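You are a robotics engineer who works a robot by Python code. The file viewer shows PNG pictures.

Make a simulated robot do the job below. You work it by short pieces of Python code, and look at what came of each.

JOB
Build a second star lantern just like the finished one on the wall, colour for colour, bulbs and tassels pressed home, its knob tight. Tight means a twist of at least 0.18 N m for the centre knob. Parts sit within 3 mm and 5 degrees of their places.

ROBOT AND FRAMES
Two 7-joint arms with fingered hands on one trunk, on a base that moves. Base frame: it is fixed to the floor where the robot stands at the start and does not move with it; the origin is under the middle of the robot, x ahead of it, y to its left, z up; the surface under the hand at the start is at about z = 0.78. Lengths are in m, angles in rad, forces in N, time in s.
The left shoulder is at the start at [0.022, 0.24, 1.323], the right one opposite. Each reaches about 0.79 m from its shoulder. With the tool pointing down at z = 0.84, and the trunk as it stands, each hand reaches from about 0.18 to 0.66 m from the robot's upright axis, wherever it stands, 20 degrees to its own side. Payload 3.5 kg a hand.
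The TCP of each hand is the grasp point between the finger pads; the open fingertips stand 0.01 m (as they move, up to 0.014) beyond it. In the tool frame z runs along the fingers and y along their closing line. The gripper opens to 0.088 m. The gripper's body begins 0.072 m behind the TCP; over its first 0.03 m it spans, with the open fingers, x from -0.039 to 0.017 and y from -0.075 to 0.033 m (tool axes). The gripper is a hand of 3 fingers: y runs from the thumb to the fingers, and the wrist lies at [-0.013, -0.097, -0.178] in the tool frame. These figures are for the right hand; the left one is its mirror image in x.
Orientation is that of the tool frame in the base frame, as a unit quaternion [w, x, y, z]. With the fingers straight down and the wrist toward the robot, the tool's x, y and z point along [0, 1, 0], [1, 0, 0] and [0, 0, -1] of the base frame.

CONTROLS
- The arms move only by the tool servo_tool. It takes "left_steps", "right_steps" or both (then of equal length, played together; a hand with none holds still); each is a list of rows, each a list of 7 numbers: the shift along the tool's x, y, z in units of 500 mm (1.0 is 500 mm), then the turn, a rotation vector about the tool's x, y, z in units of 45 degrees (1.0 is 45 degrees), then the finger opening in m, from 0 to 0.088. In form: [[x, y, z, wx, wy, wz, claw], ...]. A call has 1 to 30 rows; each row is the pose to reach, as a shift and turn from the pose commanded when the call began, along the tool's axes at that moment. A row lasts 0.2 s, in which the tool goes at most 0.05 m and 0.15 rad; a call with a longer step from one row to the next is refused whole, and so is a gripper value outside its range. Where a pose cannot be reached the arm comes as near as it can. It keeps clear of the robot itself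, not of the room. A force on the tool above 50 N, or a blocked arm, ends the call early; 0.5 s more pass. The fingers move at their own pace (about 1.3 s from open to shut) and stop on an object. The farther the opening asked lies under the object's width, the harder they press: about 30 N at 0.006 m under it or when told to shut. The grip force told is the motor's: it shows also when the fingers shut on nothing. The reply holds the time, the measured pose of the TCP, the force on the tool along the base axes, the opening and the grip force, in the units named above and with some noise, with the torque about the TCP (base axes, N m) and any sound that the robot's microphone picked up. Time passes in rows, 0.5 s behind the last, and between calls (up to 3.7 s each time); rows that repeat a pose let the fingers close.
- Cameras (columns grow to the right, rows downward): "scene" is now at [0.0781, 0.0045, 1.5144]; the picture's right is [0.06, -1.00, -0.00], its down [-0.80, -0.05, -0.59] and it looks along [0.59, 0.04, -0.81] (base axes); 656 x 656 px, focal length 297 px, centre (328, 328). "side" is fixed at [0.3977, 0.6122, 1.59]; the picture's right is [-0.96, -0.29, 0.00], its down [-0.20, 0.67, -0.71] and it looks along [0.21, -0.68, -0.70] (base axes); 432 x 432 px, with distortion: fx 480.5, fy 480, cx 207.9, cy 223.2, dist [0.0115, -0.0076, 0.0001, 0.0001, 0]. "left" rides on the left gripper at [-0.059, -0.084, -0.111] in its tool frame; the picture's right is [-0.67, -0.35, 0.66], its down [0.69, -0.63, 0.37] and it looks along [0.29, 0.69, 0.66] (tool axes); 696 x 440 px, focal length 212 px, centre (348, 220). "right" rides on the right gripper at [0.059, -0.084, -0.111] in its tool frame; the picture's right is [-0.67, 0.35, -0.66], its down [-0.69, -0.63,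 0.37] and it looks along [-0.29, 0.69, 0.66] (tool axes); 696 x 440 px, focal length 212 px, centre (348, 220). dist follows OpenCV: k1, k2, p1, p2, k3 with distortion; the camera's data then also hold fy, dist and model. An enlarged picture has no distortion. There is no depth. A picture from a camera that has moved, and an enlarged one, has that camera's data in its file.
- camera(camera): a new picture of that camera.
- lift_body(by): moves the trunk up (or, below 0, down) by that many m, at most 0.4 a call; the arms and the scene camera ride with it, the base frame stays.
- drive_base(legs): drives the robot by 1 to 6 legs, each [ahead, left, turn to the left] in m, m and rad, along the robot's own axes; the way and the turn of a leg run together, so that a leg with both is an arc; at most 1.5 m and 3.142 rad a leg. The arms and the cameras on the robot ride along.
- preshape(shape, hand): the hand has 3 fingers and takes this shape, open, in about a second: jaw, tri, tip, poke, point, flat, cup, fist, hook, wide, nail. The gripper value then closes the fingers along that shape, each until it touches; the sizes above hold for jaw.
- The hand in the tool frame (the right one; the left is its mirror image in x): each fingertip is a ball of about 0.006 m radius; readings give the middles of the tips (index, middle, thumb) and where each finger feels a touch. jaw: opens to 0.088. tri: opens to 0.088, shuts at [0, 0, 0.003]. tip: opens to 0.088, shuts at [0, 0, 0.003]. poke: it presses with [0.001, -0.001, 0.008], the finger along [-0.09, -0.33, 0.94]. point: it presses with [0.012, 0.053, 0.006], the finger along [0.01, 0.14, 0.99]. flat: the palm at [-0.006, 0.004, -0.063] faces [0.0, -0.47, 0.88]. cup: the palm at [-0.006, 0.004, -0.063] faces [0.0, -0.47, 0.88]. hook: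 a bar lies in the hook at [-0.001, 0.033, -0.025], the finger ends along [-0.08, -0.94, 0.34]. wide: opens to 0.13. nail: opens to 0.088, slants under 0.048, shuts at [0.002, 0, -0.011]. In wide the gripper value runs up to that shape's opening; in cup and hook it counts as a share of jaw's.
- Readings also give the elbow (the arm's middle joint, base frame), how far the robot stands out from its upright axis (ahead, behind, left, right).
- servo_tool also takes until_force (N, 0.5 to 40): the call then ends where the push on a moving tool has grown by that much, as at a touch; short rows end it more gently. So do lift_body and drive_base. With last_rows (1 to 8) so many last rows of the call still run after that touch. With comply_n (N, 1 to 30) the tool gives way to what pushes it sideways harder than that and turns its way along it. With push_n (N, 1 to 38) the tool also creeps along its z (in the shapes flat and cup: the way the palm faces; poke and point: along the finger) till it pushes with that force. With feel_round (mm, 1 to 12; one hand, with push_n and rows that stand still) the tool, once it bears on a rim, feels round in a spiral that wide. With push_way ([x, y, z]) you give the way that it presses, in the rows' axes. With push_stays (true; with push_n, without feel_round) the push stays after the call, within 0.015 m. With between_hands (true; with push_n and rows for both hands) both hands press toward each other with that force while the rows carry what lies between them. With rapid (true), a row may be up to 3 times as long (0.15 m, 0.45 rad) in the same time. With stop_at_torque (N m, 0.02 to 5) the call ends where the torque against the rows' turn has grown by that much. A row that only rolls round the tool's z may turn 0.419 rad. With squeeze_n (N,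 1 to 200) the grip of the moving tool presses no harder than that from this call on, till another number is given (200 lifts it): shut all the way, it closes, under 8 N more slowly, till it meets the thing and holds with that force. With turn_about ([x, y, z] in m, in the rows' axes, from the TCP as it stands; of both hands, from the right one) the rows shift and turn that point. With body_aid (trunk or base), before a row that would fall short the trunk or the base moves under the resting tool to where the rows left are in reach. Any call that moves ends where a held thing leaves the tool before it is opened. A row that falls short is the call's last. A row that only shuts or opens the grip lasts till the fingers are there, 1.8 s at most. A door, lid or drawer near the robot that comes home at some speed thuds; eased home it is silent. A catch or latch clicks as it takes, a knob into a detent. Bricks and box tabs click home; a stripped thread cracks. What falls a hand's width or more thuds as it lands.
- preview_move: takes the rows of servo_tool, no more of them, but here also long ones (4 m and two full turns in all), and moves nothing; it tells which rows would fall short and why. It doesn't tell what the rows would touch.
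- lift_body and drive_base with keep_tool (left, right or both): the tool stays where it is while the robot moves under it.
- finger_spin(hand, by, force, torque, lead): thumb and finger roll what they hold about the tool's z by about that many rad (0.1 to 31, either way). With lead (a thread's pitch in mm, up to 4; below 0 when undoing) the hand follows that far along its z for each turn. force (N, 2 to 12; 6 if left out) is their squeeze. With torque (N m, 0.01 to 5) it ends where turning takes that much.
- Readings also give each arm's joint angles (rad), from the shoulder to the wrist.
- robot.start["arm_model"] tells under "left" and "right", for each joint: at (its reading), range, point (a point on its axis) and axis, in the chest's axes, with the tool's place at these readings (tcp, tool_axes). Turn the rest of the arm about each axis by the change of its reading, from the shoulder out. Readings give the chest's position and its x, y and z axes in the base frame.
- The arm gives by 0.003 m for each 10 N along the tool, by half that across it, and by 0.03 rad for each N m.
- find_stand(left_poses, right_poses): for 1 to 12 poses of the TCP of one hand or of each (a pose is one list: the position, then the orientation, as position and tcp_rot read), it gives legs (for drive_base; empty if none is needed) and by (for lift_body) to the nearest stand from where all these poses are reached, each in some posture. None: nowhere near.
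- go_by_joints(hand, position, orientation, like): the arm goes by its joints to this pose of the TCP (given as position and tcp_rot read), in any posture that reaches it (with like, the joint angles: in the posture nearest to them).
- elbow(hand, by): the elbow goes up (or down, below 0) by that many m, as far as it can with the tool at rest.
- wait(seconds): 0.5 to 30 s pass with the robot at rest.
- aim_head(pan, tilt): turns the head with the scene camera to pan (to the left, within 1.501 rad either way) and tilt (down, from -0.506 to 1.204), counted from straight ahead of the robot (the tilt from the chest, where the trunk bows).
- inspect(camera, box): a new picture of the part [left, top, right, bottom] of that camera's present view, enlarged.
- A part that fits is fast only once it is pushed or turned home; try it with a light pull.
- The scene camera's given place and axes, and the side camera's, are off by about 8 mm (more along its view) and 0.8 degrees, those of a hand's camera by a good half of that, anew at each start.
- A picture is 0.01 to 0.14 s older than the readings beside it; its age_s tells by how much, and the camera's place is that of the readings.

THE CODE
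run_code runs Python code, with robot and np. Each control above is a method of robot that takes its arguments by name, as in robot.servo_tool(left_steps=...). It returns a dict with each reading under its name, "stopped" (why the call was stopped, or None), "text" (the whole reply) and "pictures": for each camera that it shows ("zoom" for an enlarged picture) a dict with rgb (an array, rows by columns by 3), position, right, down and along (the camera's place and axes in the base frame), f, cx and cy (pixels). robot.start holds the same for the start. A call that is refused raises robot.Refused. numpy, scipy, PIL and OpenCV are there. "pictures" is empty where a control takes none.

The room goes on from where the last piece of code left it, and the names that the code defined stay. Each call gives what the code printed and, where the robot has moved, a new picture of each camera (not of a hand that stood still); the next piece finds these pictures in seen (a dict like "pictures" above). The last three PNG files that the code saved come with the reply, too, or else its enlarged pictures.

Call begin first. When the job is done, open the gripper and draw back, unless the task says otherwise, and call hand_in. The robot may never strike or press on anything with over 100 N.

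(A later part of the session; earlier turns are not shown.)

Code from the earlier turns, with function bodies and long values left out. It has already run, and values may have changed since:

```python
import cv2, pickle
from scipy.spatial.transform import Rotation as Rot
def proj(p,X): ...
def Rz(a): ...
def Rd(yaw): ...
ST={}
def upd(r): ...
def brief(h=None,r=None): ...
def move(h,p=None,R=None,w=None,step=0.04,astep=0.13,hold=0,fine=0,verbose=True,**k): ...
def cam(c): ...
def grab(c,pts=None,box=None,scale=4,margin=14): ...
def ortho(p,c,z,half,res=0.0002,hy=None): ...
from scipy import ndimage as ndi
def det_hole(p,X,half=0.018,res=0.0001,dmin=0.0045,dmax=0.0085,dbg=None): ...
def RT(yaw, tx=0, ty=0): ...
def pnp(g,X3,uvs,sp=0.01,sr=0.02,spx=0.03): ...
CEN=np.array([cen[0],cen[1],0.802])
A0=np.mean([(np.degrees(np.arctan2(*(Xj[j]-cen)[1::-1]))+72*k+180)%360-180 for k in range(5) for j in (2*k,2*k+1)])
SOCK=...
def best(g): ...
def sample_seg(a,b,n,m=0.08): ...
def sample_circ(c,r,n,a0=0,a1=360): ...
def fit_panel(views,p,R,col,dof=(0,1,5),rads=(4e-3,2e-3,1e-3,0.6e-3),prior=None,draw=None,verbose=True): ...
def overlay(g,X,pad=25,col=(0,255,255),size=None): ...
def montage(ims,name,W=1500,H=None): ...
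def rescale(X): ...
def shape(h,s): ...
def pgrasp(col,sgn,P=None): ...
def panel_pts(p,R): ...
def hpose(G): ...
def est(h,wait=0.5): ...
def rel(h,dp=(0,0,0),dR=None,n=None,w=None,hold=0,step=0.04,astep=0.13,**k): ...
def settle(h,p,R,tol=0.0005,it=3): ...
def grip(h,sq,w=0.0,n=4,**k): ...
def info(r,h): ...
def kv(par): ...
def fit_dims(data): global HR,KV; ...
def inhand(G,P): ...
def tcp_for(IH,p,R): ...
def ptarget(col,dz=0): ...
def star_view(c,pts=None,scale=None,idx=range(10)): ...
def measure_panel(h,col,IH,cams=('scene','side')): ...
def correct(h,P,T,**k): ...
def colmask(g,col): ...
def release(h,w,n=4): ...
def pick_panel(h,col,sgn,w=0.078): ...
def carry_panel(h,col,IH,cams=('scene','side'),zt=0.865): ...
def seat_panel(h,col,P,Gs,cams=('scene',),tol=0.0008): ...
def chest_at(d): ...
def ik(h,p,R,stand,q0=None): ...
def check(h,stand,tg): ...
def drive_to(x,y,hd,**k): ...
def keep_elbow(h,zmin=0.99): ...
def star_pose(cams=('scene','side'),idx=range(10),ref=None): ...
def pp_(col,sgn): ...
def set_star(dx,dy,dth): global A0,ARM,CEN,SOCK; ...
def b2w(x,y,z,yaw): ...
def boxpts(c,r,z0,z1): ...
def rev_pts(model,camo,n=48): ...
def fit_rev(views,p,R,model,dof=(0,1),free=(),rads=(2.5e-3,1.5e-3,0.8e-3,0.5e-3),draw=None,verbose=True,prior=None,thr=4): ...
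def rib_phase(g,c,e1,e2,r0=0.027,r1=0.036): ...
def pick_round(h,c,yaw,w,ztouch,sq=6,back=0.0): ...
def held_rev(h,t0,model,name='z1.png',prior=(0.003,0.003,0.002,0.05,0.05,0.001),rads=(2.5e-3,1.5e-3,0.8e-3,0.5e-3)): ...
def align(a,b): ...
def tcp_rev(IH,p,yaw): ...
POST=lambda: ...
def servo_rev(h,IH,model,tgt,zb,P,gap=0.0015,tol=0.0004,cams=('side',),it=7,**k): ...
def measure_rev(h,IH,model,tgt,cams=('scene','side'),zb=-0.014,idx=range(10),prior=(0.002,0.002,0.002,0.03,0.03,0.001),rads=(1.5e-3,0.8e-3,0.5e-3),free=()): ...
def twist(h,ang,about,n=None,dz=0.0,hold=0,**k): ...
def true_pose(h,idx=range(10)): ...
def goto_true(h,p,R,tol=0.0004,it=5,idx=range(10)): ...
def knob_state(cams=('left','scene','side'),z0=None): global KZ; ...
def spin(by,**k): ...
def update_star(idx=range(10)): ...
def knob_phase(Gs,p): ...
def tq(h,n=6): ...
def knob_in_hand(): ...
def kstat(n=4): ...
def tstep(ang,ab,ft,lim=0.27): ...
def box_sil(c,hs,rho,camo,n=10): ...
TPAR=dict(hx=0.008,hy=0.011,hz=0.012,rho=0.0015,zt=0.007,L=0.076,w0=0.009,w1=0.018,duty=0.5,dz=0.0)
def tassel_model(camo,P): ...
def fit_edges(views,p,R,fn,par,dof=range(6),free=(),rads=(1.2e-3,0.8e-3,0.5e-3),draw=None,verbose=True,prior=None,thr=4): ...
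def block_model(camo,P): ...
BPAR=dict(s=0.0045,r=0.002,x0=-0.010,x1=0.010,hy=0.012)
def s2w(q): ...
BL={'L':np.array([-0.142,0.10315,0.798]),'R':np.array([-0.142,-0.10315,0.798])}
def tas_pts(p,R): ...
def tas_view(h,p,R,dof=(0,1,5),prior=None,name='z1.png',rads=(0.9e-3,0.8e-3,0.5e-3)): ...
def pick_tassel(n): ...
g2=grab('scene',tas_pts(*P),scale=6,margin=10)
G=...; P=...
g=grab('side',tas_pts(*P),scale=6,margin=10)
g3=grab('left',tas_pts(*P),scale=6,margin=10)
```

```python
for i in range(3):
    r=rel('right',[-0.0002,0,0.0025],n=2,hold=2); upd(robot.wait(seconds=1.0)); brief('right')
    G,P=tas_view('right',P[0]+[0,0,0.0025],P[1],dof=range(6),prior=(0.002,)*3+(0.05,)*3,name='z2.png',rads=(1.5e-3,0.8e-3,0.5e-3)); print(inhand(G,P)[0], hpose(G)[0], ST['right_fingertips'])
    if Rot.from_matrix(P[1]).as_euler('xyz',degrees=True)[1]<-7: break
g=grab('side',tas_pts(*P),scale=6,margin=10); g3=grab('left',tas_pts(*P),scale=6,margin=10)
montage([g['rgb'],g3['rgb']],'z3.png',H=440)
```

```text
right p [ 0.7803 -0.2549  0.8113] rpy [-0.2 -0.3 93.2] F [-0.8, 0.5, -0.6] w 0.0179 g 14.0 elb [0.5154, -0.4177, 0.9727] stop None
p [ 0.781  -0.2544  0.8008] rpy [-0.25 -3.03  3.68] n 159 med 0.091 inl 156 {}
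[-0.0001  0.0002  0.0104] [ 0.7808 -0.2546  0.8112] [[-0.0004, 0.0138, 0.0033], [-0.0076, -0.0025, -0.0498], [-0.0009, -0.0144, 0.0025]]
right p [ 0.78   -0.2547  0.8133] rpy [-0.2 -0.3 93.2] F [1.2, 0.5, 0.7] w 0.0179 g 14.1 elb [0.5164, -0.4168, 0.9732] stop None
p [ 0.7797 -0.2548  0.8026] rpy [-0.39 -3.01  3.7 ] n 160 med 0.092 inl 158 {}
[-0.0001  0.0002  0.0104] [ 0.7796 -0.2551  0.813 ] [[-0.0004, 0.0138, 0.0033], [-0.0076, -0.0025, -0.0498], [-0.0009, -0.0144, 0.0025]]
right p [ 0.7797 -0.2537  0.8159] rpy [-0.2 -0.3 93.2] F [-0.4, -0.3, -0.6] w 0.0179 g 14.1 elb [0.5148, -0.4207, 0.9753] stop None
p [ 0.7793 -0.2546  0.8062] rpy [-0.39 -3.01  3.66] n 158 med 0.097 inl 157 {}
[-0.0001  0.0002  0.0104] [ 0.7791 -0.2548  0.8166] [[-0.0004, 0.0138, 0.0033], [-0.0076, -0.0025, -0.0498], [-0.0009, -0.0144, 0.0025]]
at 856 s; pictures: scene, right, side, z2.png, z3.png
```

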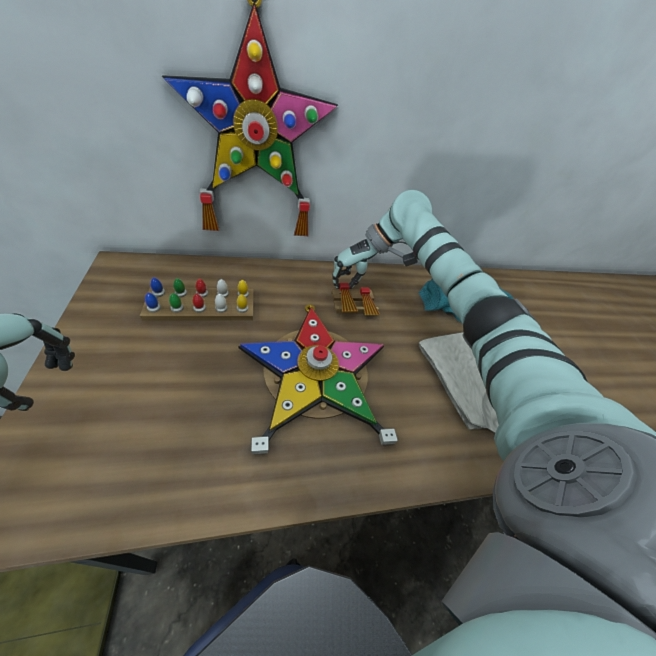

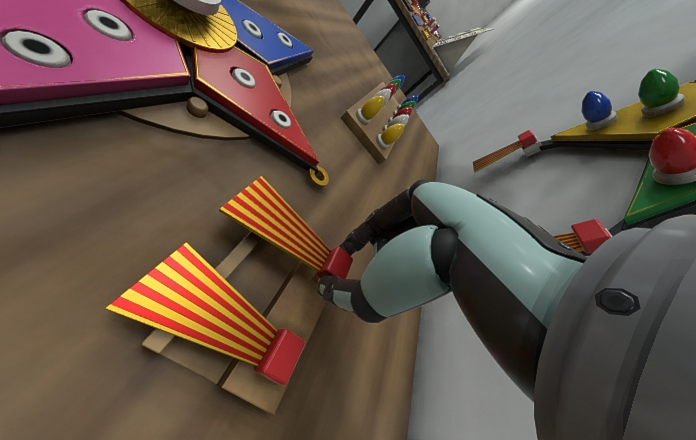

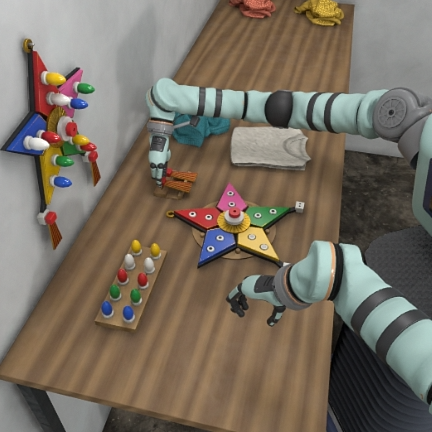

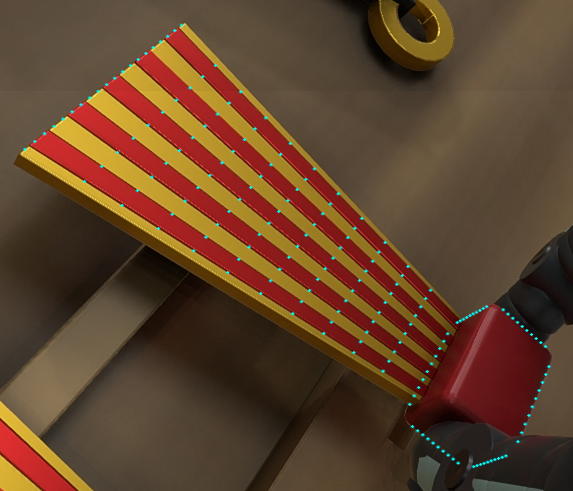

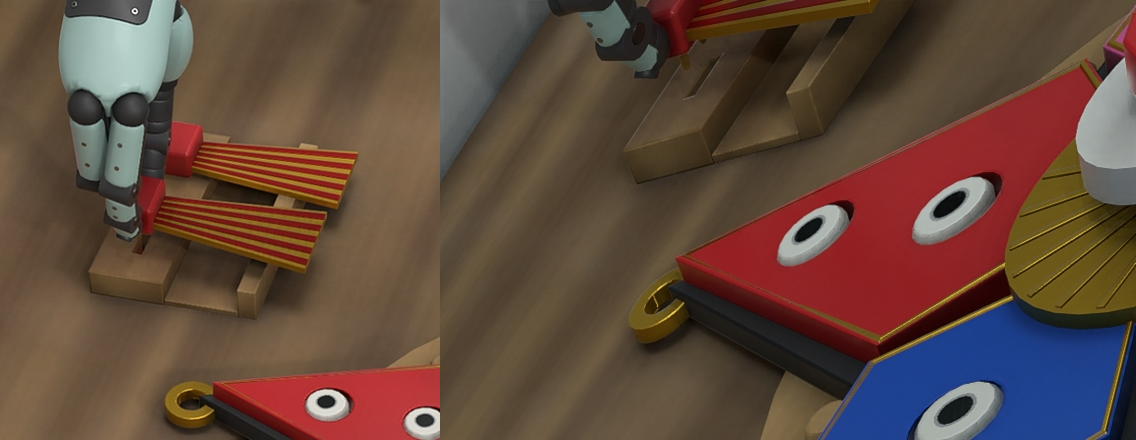

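```python
IH=inhand(G,P); IHA=IH
r=rel('right',[0,0,0.05],n=6,hold=1); 
r=rel('right',[-0.06,0,0.02],n=5,hold=1); brief('right')
T={k:tcp_for(IH,s2w(BL[k]),Rz(A0)) for k in 'LR'}
T2={k+'up':(T[k][0]+[0,0,0.05],T[k][1]) for k in 'LR'}
for st in [(0.0531,-0.1479,32.8),(-0.05,-0.15,20),(-0.05,-0.15,32.8),(-0.1,-0.15,32.8),(-0.1,-0.1,20),(-0.15,-0.1,20)]:
    print(st); check('right',st+(-0.165,),{**T,**T2})
```

```text
right p [ 0.7208 -0.2559  0.8875] rpy [ 0.1 -0.2 93.6] F [-1.3, 0.5, -0.2] w 0.0159 g 14.3 elb [0.4855, -0.4828, 1.0049] stop None
(0.0531, -0.1479, 32.8)
stand (0.0531, -0.1479, 32.8, -0.165)
   L err 0.0028 [ 0.25  0.24 -0.01  2.45  1.72 -2.41  0.53] elb [ 0.32 -0.34  0.78]
   R err 0.0001 [-0.9   1.3   0.58  2.45  1.97 -0.89 -0.57] elb [ 0.3  -0.61  1.08]
   Lup err 0.0152 [ 0.44  0.39 -0.01  2.45  2.02 -2.51  0.86] elb [ 0.39 -0.34  0.81]
   Rup err 0.0096 [-1.09  1.35  0.89  2.45  2.24 -0.93 -0.63] elb [ 0.3  -0.61  1.12]
(-0.05, -0.15, 20)
stand (-0.05, -0.15, 20, -0.165)
   L err 0.0000 [ 0.91  0.9  -0.72  1.95  1.7  -1.33  0.14] elb [ 0.37 -0.45  0.94]
   R err 0.0000 [ 0.26  1.28 -0.15  2.03  2.11 -1.34 -0.39] elb [ 0.26 -0.59  0.98]
   Lup err 0.0000 [ 1.01  0.96 -0.7   2.    1.81 -1.38  0.23] elb [ 0.38 -0.45  0.97]
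   Rup err 0.0000 [ 0.29  1.23  0.03  2.07  2.21 -1.57 -0.21] elb [ 0.26 -0.59  0.98]
(-0.05, -0.15, 32.8)
stand (-0.05, -0.15, 32.8, -0.165)
   L err 0.0000 [ 0.58  1.18 -0.48  2.15  1.68 -1.19  0.17] elb [ 0.39 -0.46  0.97]
   R err 0.0000 [ 1.06  2.05 -1.56  2.18  2.75 -0.55 -1.36] elb [ 0.32 -0.53  1.19]
   Lup err 0.0000 [ 0.68  1.28 -0.46  2.2   1.81 -1.23  0.24] elb [ 0.4  -0.46  1.01]
   Rup err 0.0000 [-0.12  0.95  0.6   2.18  2.29 -1.92 -0.08] elb [ 0.25 -0.55  0.92]
(-0.1, -0.15, 32.8)
stand (-0.1, -0.15, 32.8, -0.165)
   L err 0.0000 [ 0.66  1.18 -0.5   1.96  1.8  -1.2   0.  ] elb [ 0.35 -0.45  0.98]
   R err 0.0000 [ 1.13  1.96 -1.56  1.98  2.8  -0.69 -1.31] elb [ 0.29 -0.53  1.17]
   Lup err 0.0000 [ 0.74  1.26 -0.48  2.01  1.92 -1.25  0.08] elb [ 0.36 -0.45  1.01]
   Rup err 0.0000 [ 1.15  2.06 -1.46  2.03  2.8  -0.81 -1.16] elb [ 0.26 -0.53  1.19]
(-0.1, -0.1, 20)
stand (-0.1, -0.1, 20, -0.165)
   L err 0.0000 [ 0.87  0.99 -0.64  1.82  1.87 -1.33 -0.1 ] elb [ 0.31 -0.43  0.96]
   R err 0.0000 [ 0.33  1.38 -0.22  1.78  2.32 -1.35 -0.65] elb [ 0.22 -0.55  1.01]
   Lup err 0.0000 [ 0.96  1.06 -0.62  1.87  1.97 -1.39 -0.01] elb [ 0.32 -0.43  0.99]
   Rup err 0.0000 [ 0.33  1.41 -0.08  1.82  2.39 -1.48 -0.52] elb [ 0.22 -0.55  1.03]
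(-0.15, -0.1, 20)
stand (-0.15, -0.1, 20, -0.165)
   L err 0.0000 [ 0.95  0.94 -0.63  1.6   1.96 -1.39 -0.24] elb [ 0.27 -0.41  0.96]
   R err 0.0000 [ 0.53  1.26 -0.28  1.56  2.32 -1.54 -0.64] elb [ 0.2  -0.52  0.99]
   Lup err 0.0000 [ 1.03  0.99 -0.62  1.64  2.04 -1.46 -0.14] elb [ 0.28 -0.41  0.99]
   Rup err 0.0000 [ 0.55  1.3  -0.2   1.6   2.4  -1.64 -0.52] elb [ 0.2  -0.52  1.01]
at 859 s; pictures: scene, right, side
```

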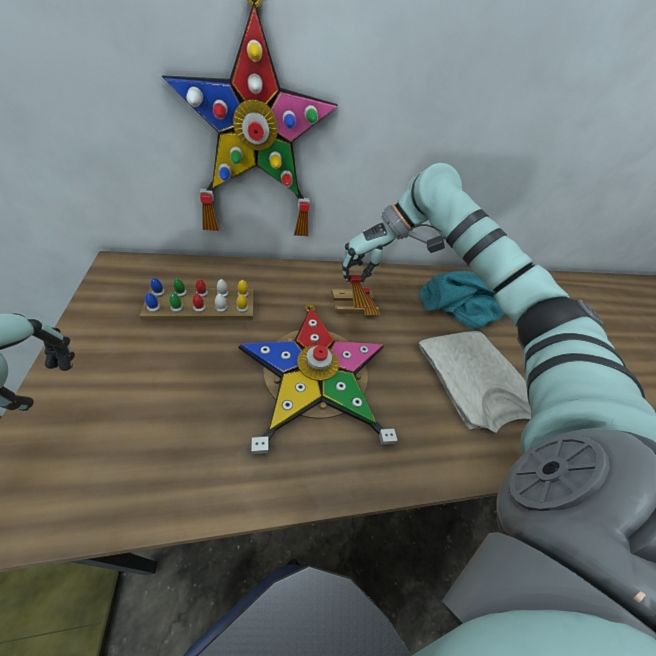

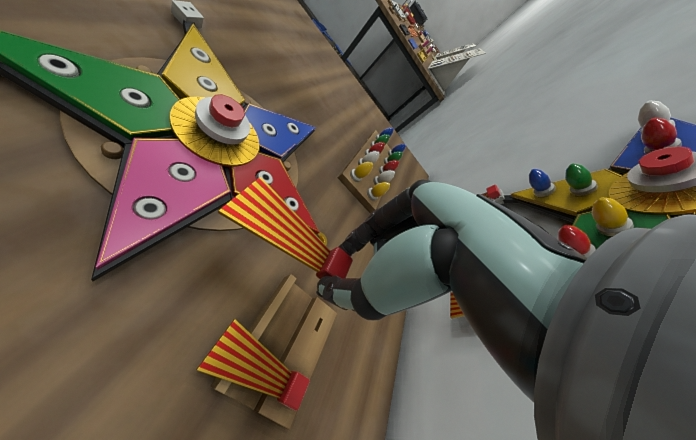

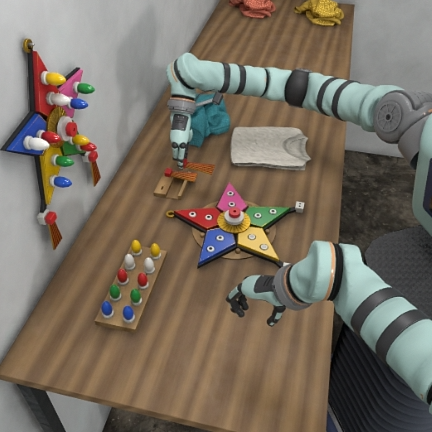

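```python
def tas_held(h,IH,name='z1.png'):
    pe,Re=est(h); G,P=tas_view(h,pe+Re@IH[0],Re@IH[1],dof=range(6),prior=(0.002,)*3+(0.05,)*3,name=name,rads=(1.5e-3,0.8e-3,0.5e-3)); IH=inhand(G,P)
    print('IH',IH[0],Rot.from_matrix(Rd(90)@IH[1]).as_euler('xyz',degrees=True).round(2),ST[h+'_width'],ST[h+'_fingertips']); return IH,G,P
IH,G,P=tas_held('right',IH)
drive_to(-0.1,-0.1,20)
brief('right'); brief('left')
IH,G,P=tas_held('right',IH,'z2.png')
```

```text
p [ 0.7205 -0.2559  0.8764] rpy [ 1.56 -3.47  4.  ] n 159 med 0.086 inl 158 {}
IH [-0.0002 -0.      0.0107] [ 1.28 -3.58  0.44] 0.0159 [[-0.0007, 0.0121, 0.003], [-0.0076, -0.0025, -0.0498], [-0.0004, -0.0144, 0.0036]]
None [-0.1035, -0.0992, 0.362] []
right p [ 0.5273 -0.3509  0.888 ] rpy [ 0.1 -0.3 81.1] F [0.0, 0.5, -0.5] w 0.0159 g 14.0 elb [0.2537, -0.5212, 1.0011] stop None
left p [0.3504 0.1028 0.9305] rpy [  0.2   0.1 -22.6] F [-0.6, 0.2, -1.1] w 0.0374 g 0.0 elb [0.0928, 0.3798, 1.154] stop None
p [ 0.5274 -0.3504  0.8764] rpy [ 1.36 -3.25 -8.25] n 158 med 0.085 inl 149 {}
IH [-0.0002 -0.0001  0.0107] [ 1.07 -3.38  0.64] 0.0159 [[-0.0007, 0.0121, 0.003], [-0.0076, -0.0025, -0.0498], [0.0001, -0.0164, 0.0028]]
at 863 s; pictures: scene, right, left, side, z1.png, z2.png
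```

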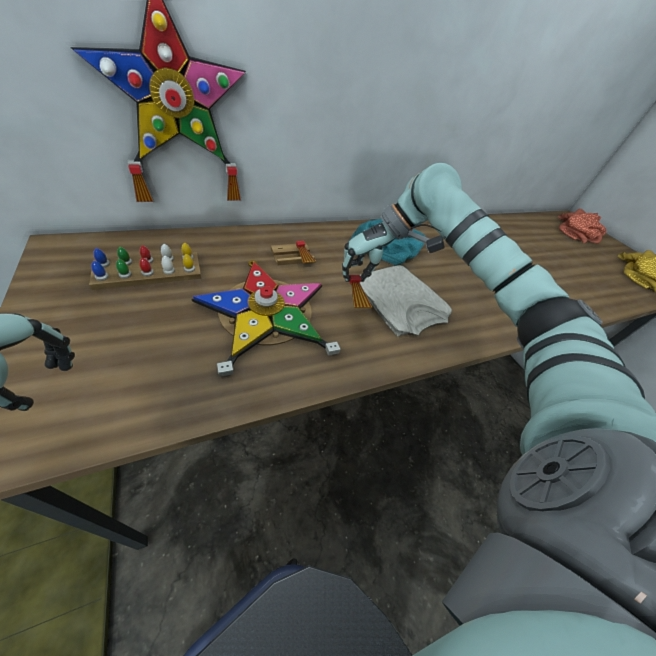

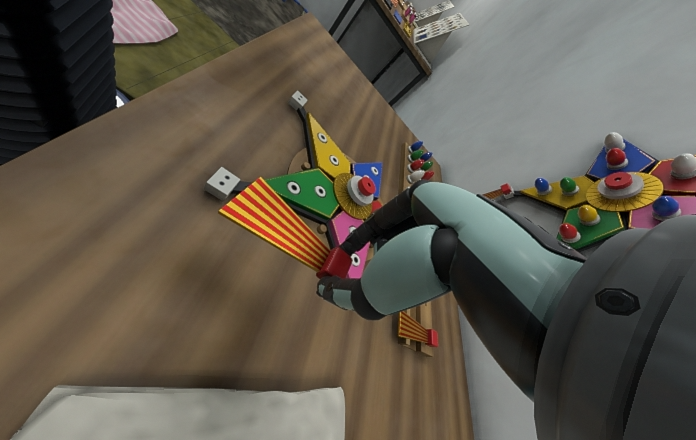

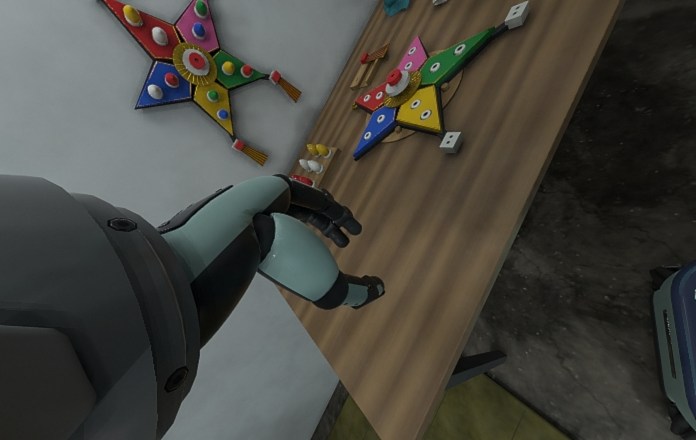

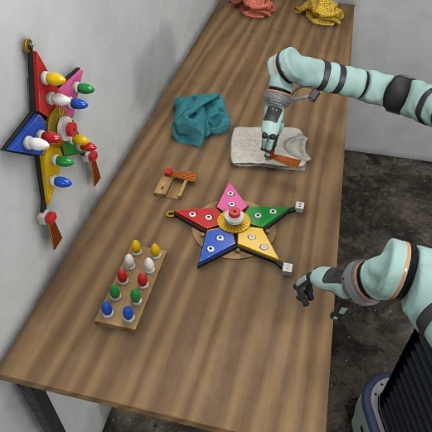

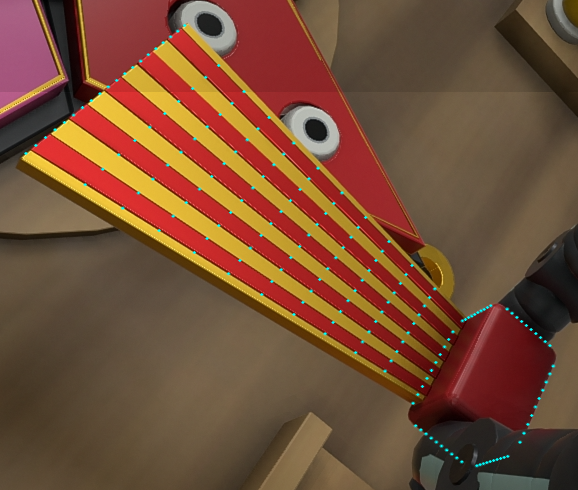

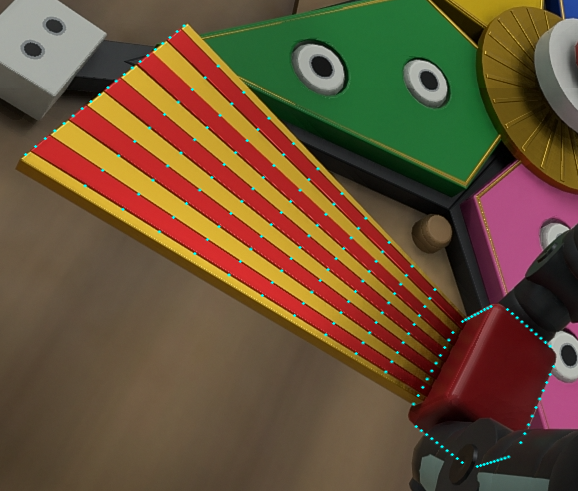

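```python
update_star()
tp,tR=tcp_for(IH,s2w(BL['L']),Rz(A0))
move('right',[0.43,-0.29,0.875],tR,step=0.02); keep_elbow('right',0.98)
move('right',tp+[0,0,0.04],tR,step=0.02,hold=2); keep_elbow('right',0.98)
co=np.array([-0.059,-0.084,-0.111]); cR=np.array([[-0.67,-0.35,0.66],[0.69,-0.63,0.37],[0.29,0.69,0.66]])
st=(-0.1035,-0.0992,20.7,-0.165)
def lview(p,R,tgt):
    c=np.array(p)+R@co; d=cR@(R.T@(tgt-c)); e,q,pts=ik('left',p,R,st)
    print('cam',c.round(3),'dist %.3f'%np.linalg.norm(d),'elev %.0f'%np.degrees(np.arcsin((c-tgt)[2]/np.linalg.norm(d))),'uv',(np.array([348,220])+212*d[:2]/d[2]).round(0),'ik %.4f'%e,q.round(2),'elb',pts[3].round(2),'wrist',(p+R@[0.013,-0.097,-0.178]).round(3))
tgt=s2w(BL['L'])
lview([0.505,-0.045,0.865],RT(-35,-35,0),CEN)
for yaw,tx,ty in [(-35,-35,0),(-35,-60,0),(-20,-70,0),(-20,-80,20),(-20,-80,-20),(-40,-80,0),(-10,-80,0)]:
    print(yaw,tx,ty); lview([0.43,0.01,0.84],RT(yaw,tx,ty),tgt)
```

```text
8 shift mm [-0.01 -0.  ] turn deg -0.004
[ 0.57   -0.1795  0.802 ] 1.8920518467321994
move err 0.0039 0.001 right p [ 0.4269 -0.2912  0.877 ] rpy [ 3.3  1.1 91.2] F [-0.9, -0.7, 0.1] w 0.0158 g 13.8 elb [0.2159, -0.5452, 1.0034] stop None
move err 0.0049 0.004 right p [ 0.428  -0.0819  0.8449] rpy [ 3.6  1.2 91.2] F [0.6, -0.5, 0.6] w 0.0166 g 13.4 elb [0.3109, -0.4156, 0.947] stop None
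elbow [0.3251, -0.4353, 1.0033] [1.042, 1.127, -0.763, 1.843, 2.0, -1.295, -0.049]
cam [ 0.363 -0.017  0.908] dist 0.283 elev 22 uv [439. 204.] ik 0.0000 [ 1.03  0.11 -0.62  1.41  0.84 -0.77  0.16] elb [0.12 0.21 0.88] wrist [0.364 0.07  0.955]
-35 -35 0
cam [0.288 0.038 0.883] dist 0.200 elev 25 uv [458. 206.] ik 0.0000 [ 0.75  0.25 -0.56  1.76  0.88 -0.88  0.12] elb [0.05 0.25 0.83] wrist [0.289 0.125 0.93 ]
-35 -60 0
cam [0.283 0.041 0.823] dist 0.189 elev 8 uv [484. 228.] ik 0.0000 [ 0.74  0.43 -0.82  1.65  1.26  0.04 -0.63] elb [0.03 0.29 0.84] wrist [0.271 0.137 0.845]
-20 -70 0
cam [0.285 0.    0.799] dist 0.162 elev 0 uv [513. 224.] ik 0.0000 [ 0.53  0.19 -0.69  1.62  0.99  0.24 -0.81] elb [-0.01  0.22  0.8 ] wrist [0.246 0.091 0.81 ]
-20 -80 20
cam [0.302 0.021 0.76 ] dist 0.163 elev -13 uv [487. 182.] ik 0.0000 [ 0.71  0.35 -0.92  1.49  0.66  0.6  -0.8 ] elb [0.03 0.27 0.83] wrist [0.261 0.108 0.784]
-20 -80 -20
cam [ 0.287 -0.02   0.801] dist 0.151 elev 1 uv [536. 290.] ik 0.0000 [ 0.55  0.15 -0.78  1.48  0.83  0.64 -0.53] elb [-0.    0.21  0.8 ] wrist [0.246 0.066 0.775]
-40 -80 0
cam [0.297 0.044 0.777] dist 0.180 elev -7 uv [501. 251.] ik 0.0000 [ 0.49 -0.22 -0.05  1.33  2.26 -1.06 -1.67] elb [0.01 0.11 0.8 ] wrist [0.291 0.143 0.775]
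-10 -80 0
cam [ 0.298 -0.027  0.777] dist 0.140 elev -9 uv [528. 216.] ik 0.0000 [ 0.52  0.11 -0.75  1.49  0.73  0.63 -0.88] elb [-0.01  0.19  0.79] wrist [0.243 0.056 0.775]
at 869 s; pictures: scene, right, side, 2194_zoom.png, 2195_zoom.png
```

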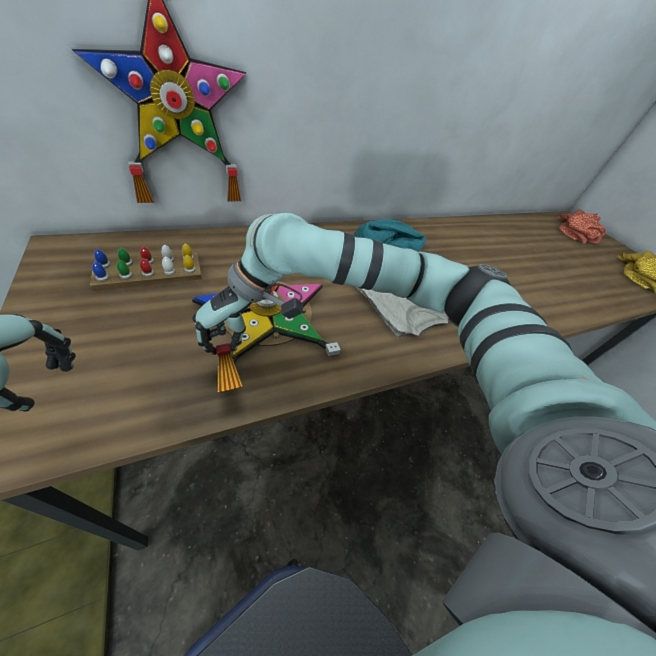

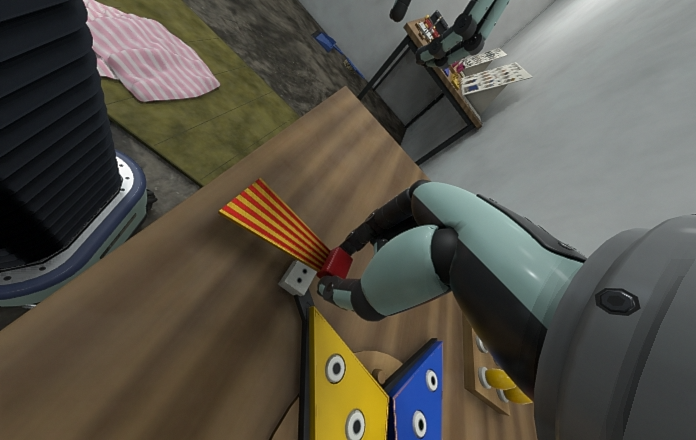

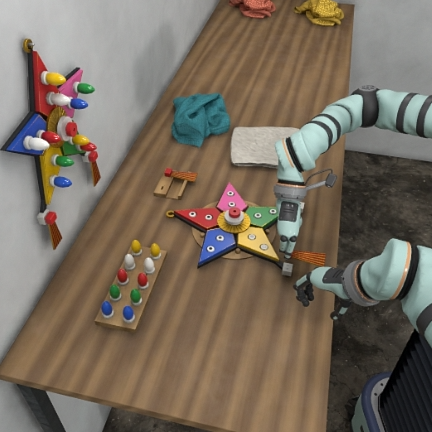

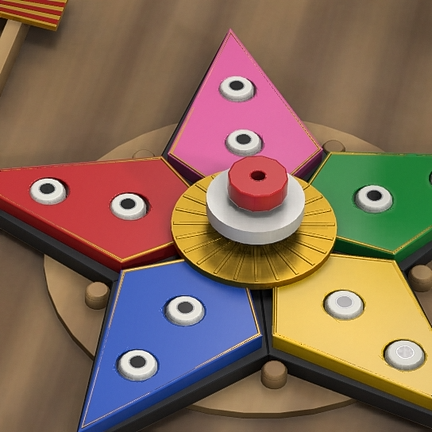

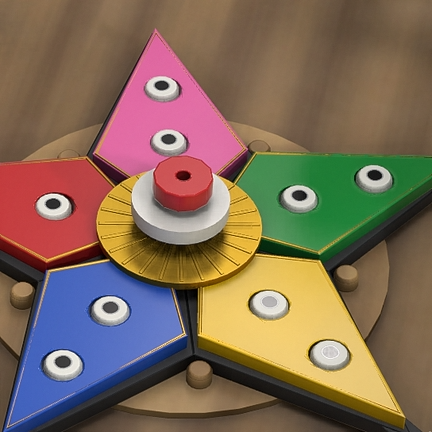

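```python
move('left',[0.42,0.07,0.89],RT(-35,-30,0),w=0.03,step=0.02)
move('left',[0.45,0.04,0.85],RT(-35,-45,0),step=0.02,hold=2)
brief('left')
IH,G,P=tas_held('right',IH)
b=s2w(BL['L'])
GL=best(grab('left',boxpts(b,0.02,0.79,0.85),scale=6,margin=6))
GR=best(grab('right',boxpts(b,0.02,0.79,0.80),scale=6,margin=6))
D=[]
pb,Rb,_=fit_edges([GR],b,Rz(A0),block_model,BPAR,dof=(0,1,5),draw=D,rads=(2e-3,1.2e-3,0.6e-3))
pb2,Rb2,_=fit_edges([GL],b,Rz(A0),block_model,BPAR,dof=(0,1),draw=D,rads=(2e-3,1.2e-3,0.6e-3))
print(b)
montage([GL['rgb'],GR['rgb']]+D,'z2.png')
```

```text
move err 0.0020 0.004 left p [0.422  0.07   0.8899] rpy [  0.2 -30.  -34.9] F [-0.2, -0.4, 0.5] w 0.0303 g 0.1 elb [0.086, 0.3887, 1.033] stop None
move err 0.0027 0.006 left p [0.4479 0.0387 0.8512] rpy [ -0.4 -45.2 -34.9] F [-0.4, 0.1, 0.6] w 0.0303 g 0.0 elb [0.0742, 0.343, 0.9174] stop None
left p [0.4479 0.0387 0.8512] rpy [ -0.4 -45.2 -34.9] F [-0.4, 0.1, 0.6] w 0.0303 g 0.0 elb [0.0742, 0.343, 0.9174] stop None
p [ 0.4277 -0.0826  0.8341] rpy [-0.7  -0.68  1.8 ] n 157 med 0.08 inl 154 {}
IH [-0.0003  0.0002  0.0107] [ 0.42 -4.2   0.6 ] 0.0167 [[-0.0007, 0.0121, 0.003], [-0.0076, -0.0025, -0.0498], [0.0003, -0.0152, 0.0016]]
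p [ 0.4239 -0.0818  0.798 ] rpy [0.   0.   2.25] n 83 med 0.157 inl 63 {}
p [ 0.4244 -0.08    0.798 ] rpy [0.   0.   1.89] n 76 med 0.205 inl 45 {}
[ 0.4247 -0.0811  0.798 ]
at 873 s; pictures: scene, left, side, z1.png, z2.png
```

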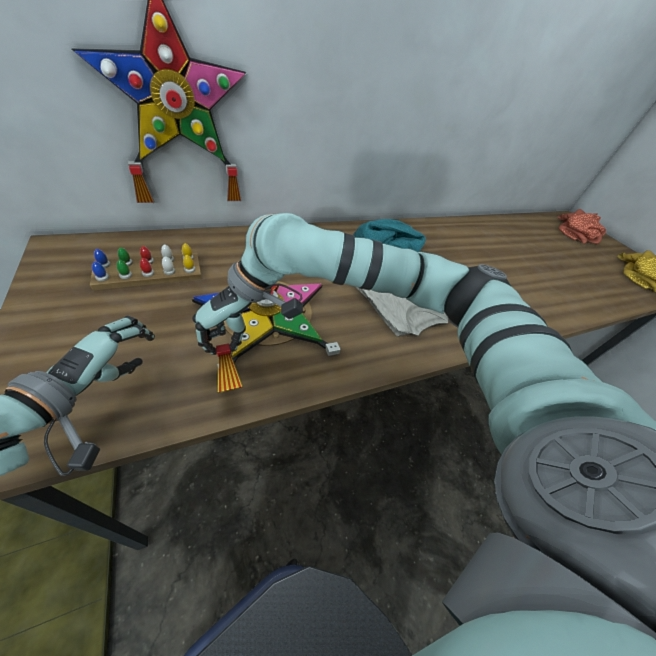

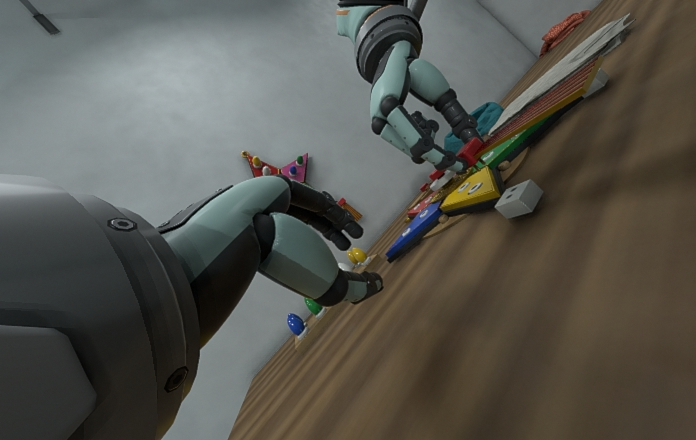

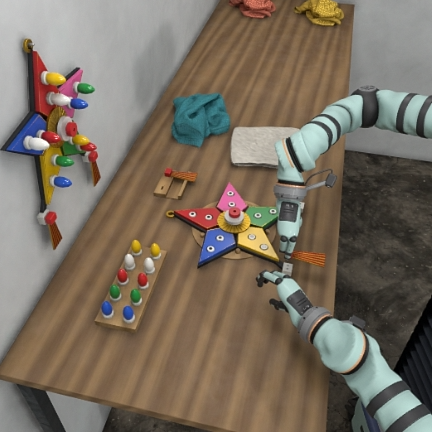

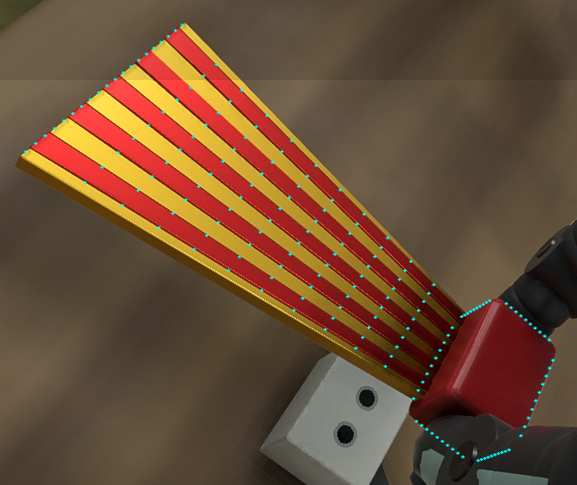

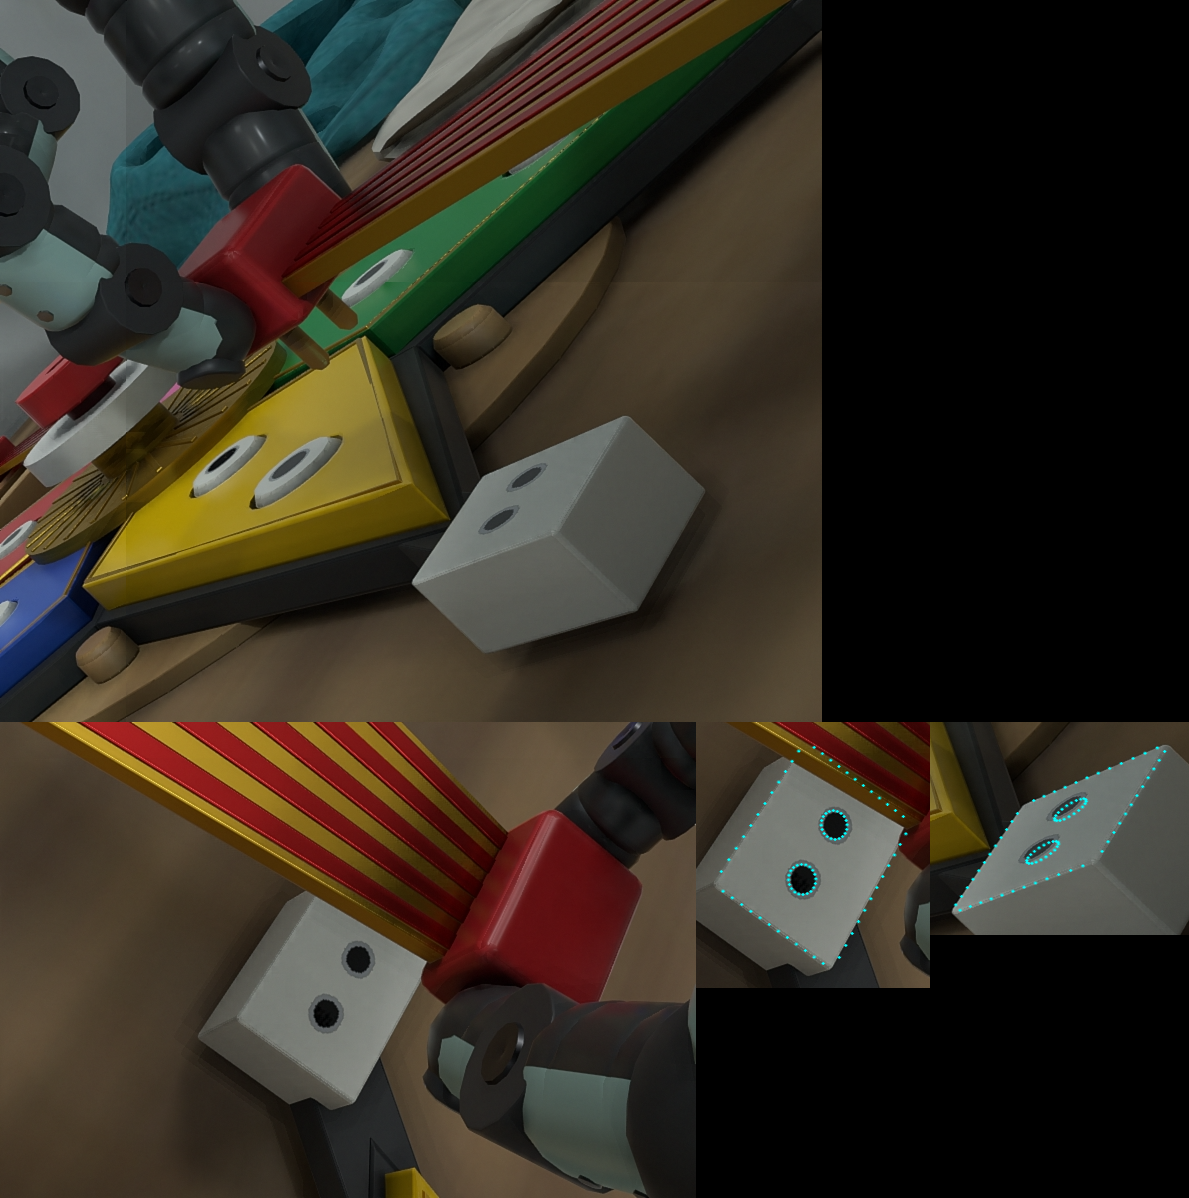

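```python
def block_model(camo,P):
    X=[];T=[]
    for sg in(-1,1):
        x,t=sample_circ([0,sg*P['s'],0],P['r'],20); X+=[x];T+=[t]
    c=[[P['x1'],P['hy'],0],[P['x0'],P['hy'],0],[P['x0'],-P['hy'],0],[P['x1'],-P['hy'],0]]
    for i in range(4):
        x,t=sample_seg(c[i],c[(i+1)%4],12); X+=[x];T+=[t]
    return np.vstack(X),np.vstack(T)
D=[]
B0=dict(BPAR,r=0.0018,x0=-0.011,x1=0.009)
pb,Rb,B1=fit_edges([GR],pb,Rb,block_model,B0,dof=(0,1,5),free=('s','r','x0','x1','hy'),draw=D,rads=(0.8e-3,0.5e-3))
pb2,Rb2,B2=fit_edges([GL],b+[0.0007,0.001,0],Rz(A0),block_model,B1,dof=(0,1),draw=D,rads=(1.2e-3,0.8e-3,0.5e-3))
def pin_pts(camo,P,n=8):
    X=[];T=[]
    for sg in(-1,1):
        c=np.array([P['px'],sg*P['ps'],0]); v=camo-c; v[2]=0; v/=np.linalg.norm(v); s=np.array([-v[1],v[0],0])
        for k in(-1,1):
            x,t=sample_seg(c+k*P['rp']*s+[0,0,-P['Lp']+0.0055],c+k*P['rp']*s+[0,0,-P['Lp']+0.0015],n); X+=[x];T+=[t]
        e=c+[0,0,-P['Lp']+P['rp']]; w=camo-e; w/=np.linalg.norm(w); dn=np.cross(s,w); dn*=-np.sign(dn[2])
        for a in np.radians([-50,-25,0,25,50]):
            X+=[(e+P['rp']*(np.cos(a)*dn+np.sin(a)*s))[None]]; T+=[(-np.sin(a)*dn+np.cos(a)*s)[None]]
    return np.vstack(X),np.vstack(T)
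def head_pts(camo,P):
    X,T=box_sil([0,0,P['hz']/2],[P['hx'],P['hy'],P['hz']/2],P['rho'],camo); return np.vstack(X),np.vstack(T)
PP=dict(TPAR,px=0.0,ps=0.0045,rp=0.0015,Lp=0.009)
ph,Rh,_=fit_edges([GL],P[0]+(pb2-pb),P[1],head_pts,PP,dof=(0,1,2),draw=D,prior=(0.001,)*3+(0.01,)*3)
D.append(overlay(GL,pin_pts(Rh.T@(GL['position']-ph),PP)[0]@Rh.T+ph))
print(P[0]-pb, ph-pb2)
montage(D,'z2.png',H=450)
```

```text
p [ 0.4241 -0.0817  0.798 ] rpy [0.   0.   2.15] n 76 med 0.03 inl 70 {'s': 4.49, 'r': 1.82, 'x0': -11.39, 'x1': 9.66, 'hy': 12.09}
p [ 0.4255 -0.08    0.798 ] rpy [0.   0.   1.89] n 77 med 0.204 inl 50 {}
p [ 0.4304 -0.082   0.8335] rpy [-0.7  -0.68  1.8 ] n 31 med 0.115 inl 22 {}
[ 0.0036 -0.0008  0.0361] [ 0.0049 -0.002   0.0355]
at 873 s; pictures: z2.png
```

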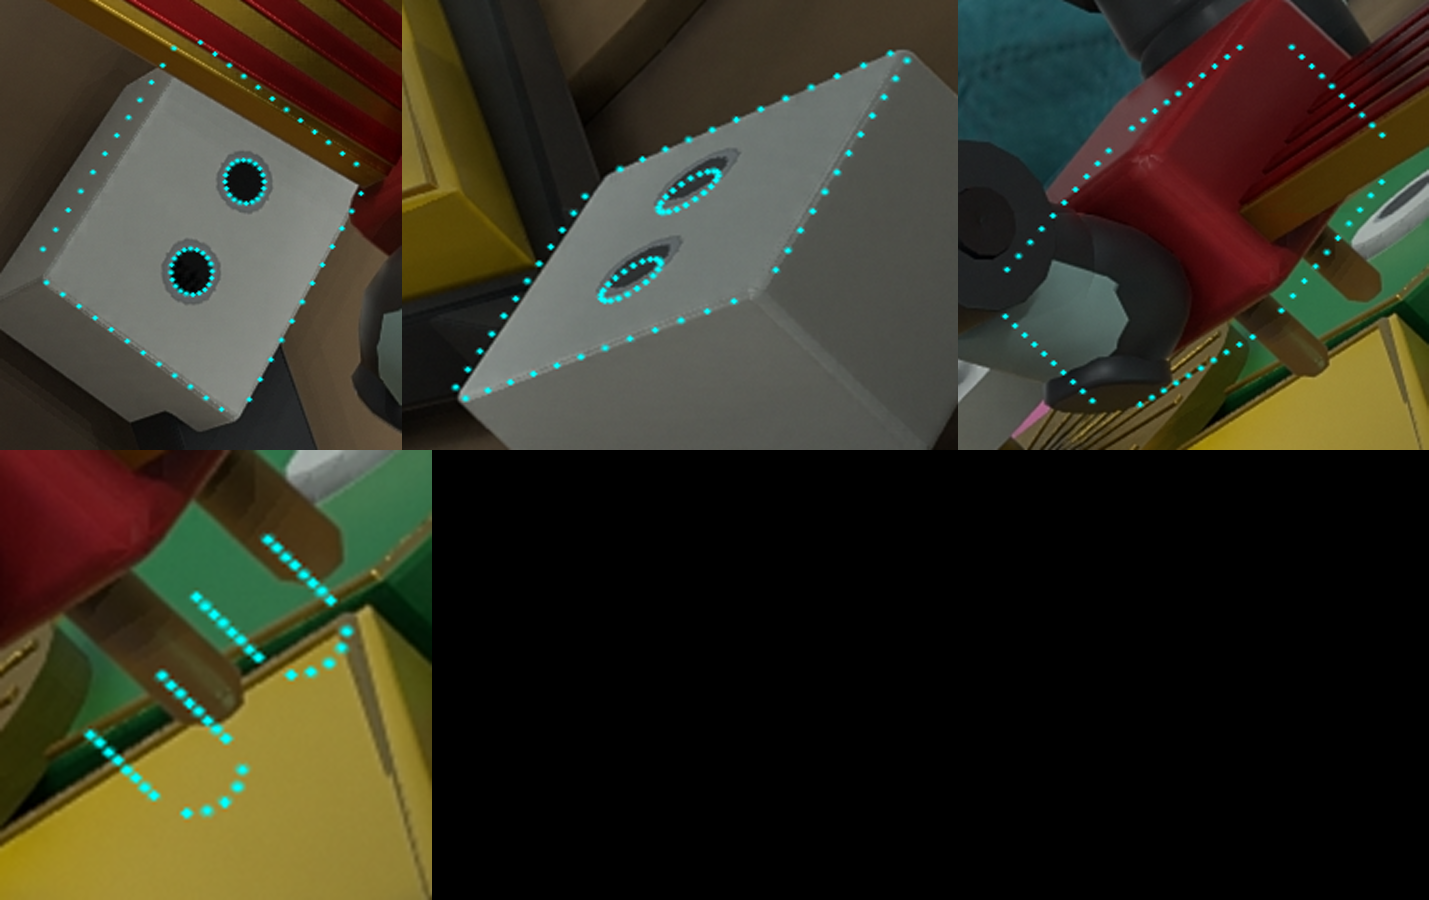

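```python
def blk_holes(G,b,dbg=None):
    img,fn=ortho(G,b,b[2],0.012,0.00005,0.014); g=cv2.GaussianBlur(img.astype(np.float32).min(2),(0,0),2.0)
    wv=np.percentile(g,75); m=g>0.85*wv; holes=ndi.binary_fill_holes(m)&~m; lab,n=ndi.label(holes); out=[]
    for i in range(1,n+1):
        rr,cc=np.nonzero(lab==i); d=2*np.sqrt(len(rr)/np.pi)*0.00005
        if not 0.003<d<0.0062: continue
        ev=np.linalg.eigvalsh(np.cov(rr,cc))
        if ev[1]/ev[0]>1.5: continue
        out.append((fn(cc.mean(),rr.mean()),d))
    if dbg is not None: dbg.append(img)
    return sorted(out,key=lambda o:o[0][1])
def anchor(G,b,socks=(),dbg=None,sp=0.0015,sr=0.003):
    H=[b+Rz(A0)@[0,s*0.0045,0] for s in(-1,1)]; X3=[];uvs=[]
    hs=blk_holes(G,b,dbg)
    if len(hs)==2:
        X3+=H; uvs+=[proj(G,o[0])[0] for o in hs]
    for j in socks:
        d=det_hole(G,SOCK[j],half=0.014)
        if d is not None and np.linalg.norm(d[1]-SOCK[j])<0.006: X3.append(SOCK[j]);uvs.append(d[0])
    if not X3: print('no anchor'); return G
    G2,x,e=pnp(G,X3,uvs,sp=sp,sr=sr); print(G['cam'],len(hs),len(X3),(x*1000).round(1),round(e,3),[round(o[1]*1000,2) for o in hs]); return G2
D=[]
GLa=anchor(GL,b,dbg=D); GRa=anchor(GR,b,dbg=D)
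p0=P[0]+(b-pb)
ph,Rh,_=fit_edges([GRa],p0,P[1],head_pts,PP,dof=(0,1),draw=D,prior=(0.001,)*3+(0.01,)*3)
D.append(overlay(GLa,np.vstack([head_pts(Rh.T@(GLa['position']-ph),PP)[0],pin_pts(Rh.T@(GLa['position']-ph),PP)[0]])@Rh.T+ph))
montage(D,'z2.png',H=450)
```

```text
left 2 2 [ 0.7 -0.2  0.  -0.3 -0.  -0.2] 0.004 [np.float64(5.07), np.float64(5.07)]
right 2 2 [ 0.5  0.1  1.3 -0.1  0.3 -0.2] 0.006 [np.float64(5.13), np.float64(5.14)]
p [ 0.4282 -0.0821  0.8341] rpy [-0.7  -0.68  1.8 ] n 36 med 0.029 inl 35 {}
at 873 s; pictures: z2.png
```

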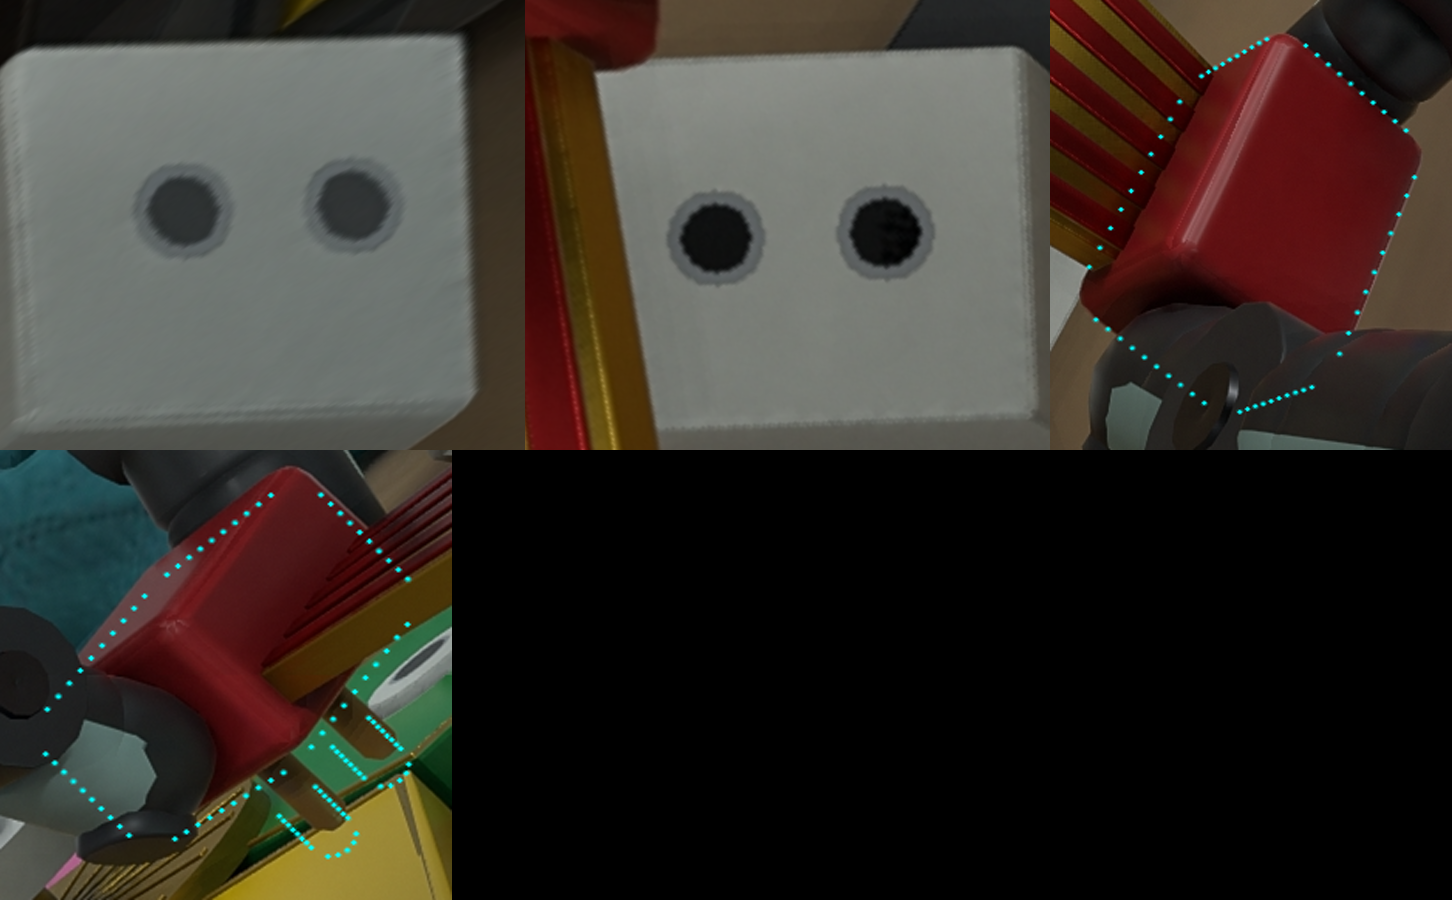

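```python
ray=(GRa['position']-ph); ray/=ray[2]
D=[]
p1,R1,P1=fit_edges([GRa,GLa],ph+0.0015*ray,Rh,head_pts,PP,dof=(0,1,2),rads=(1.0e-3,0.7e-3,0.5e-3))
p1,R1,P1=fit_edges([GRa,GLa],p1,R1,head_pts,PP,dof=(0,1,2),free=('hx','hy','hz'),draw=D,rads=(0.7e-3,0.5e-3))
p2,R2,P2=fit_edges([GLa],p1,R1,pin_pts,P1,dof=(),free=('px','ps','rp','Lp'),draw=D,rads=(1.2e-3,0.7e-3,0.5e-3))
montage(D,'z2.png',H=450)
```

```text
p [ 0.4276 -0.083   0.8353] rpy [-0.7  -0.68  1.8 ] n 69 med 0.048 inl 55 {}
p [ 0.4276 -0.0827  0.8349] rpy [-0.7  -0.68  1.8 ] n 73 med 0.037 inl 67 {'hx': 7.67, 'hy': 10.54, 'hz': 14.2}
p [ 0.4276 -0.0827  0.8349] rpy [-0.7  -0.68  1.8 ] n 41 med 0.025 inl 41 {'px': 0.14, 'ps': 4.48, 'rp': 1.26, 'Lp': 7.89}
at 873 s; pictures: z2.png
```

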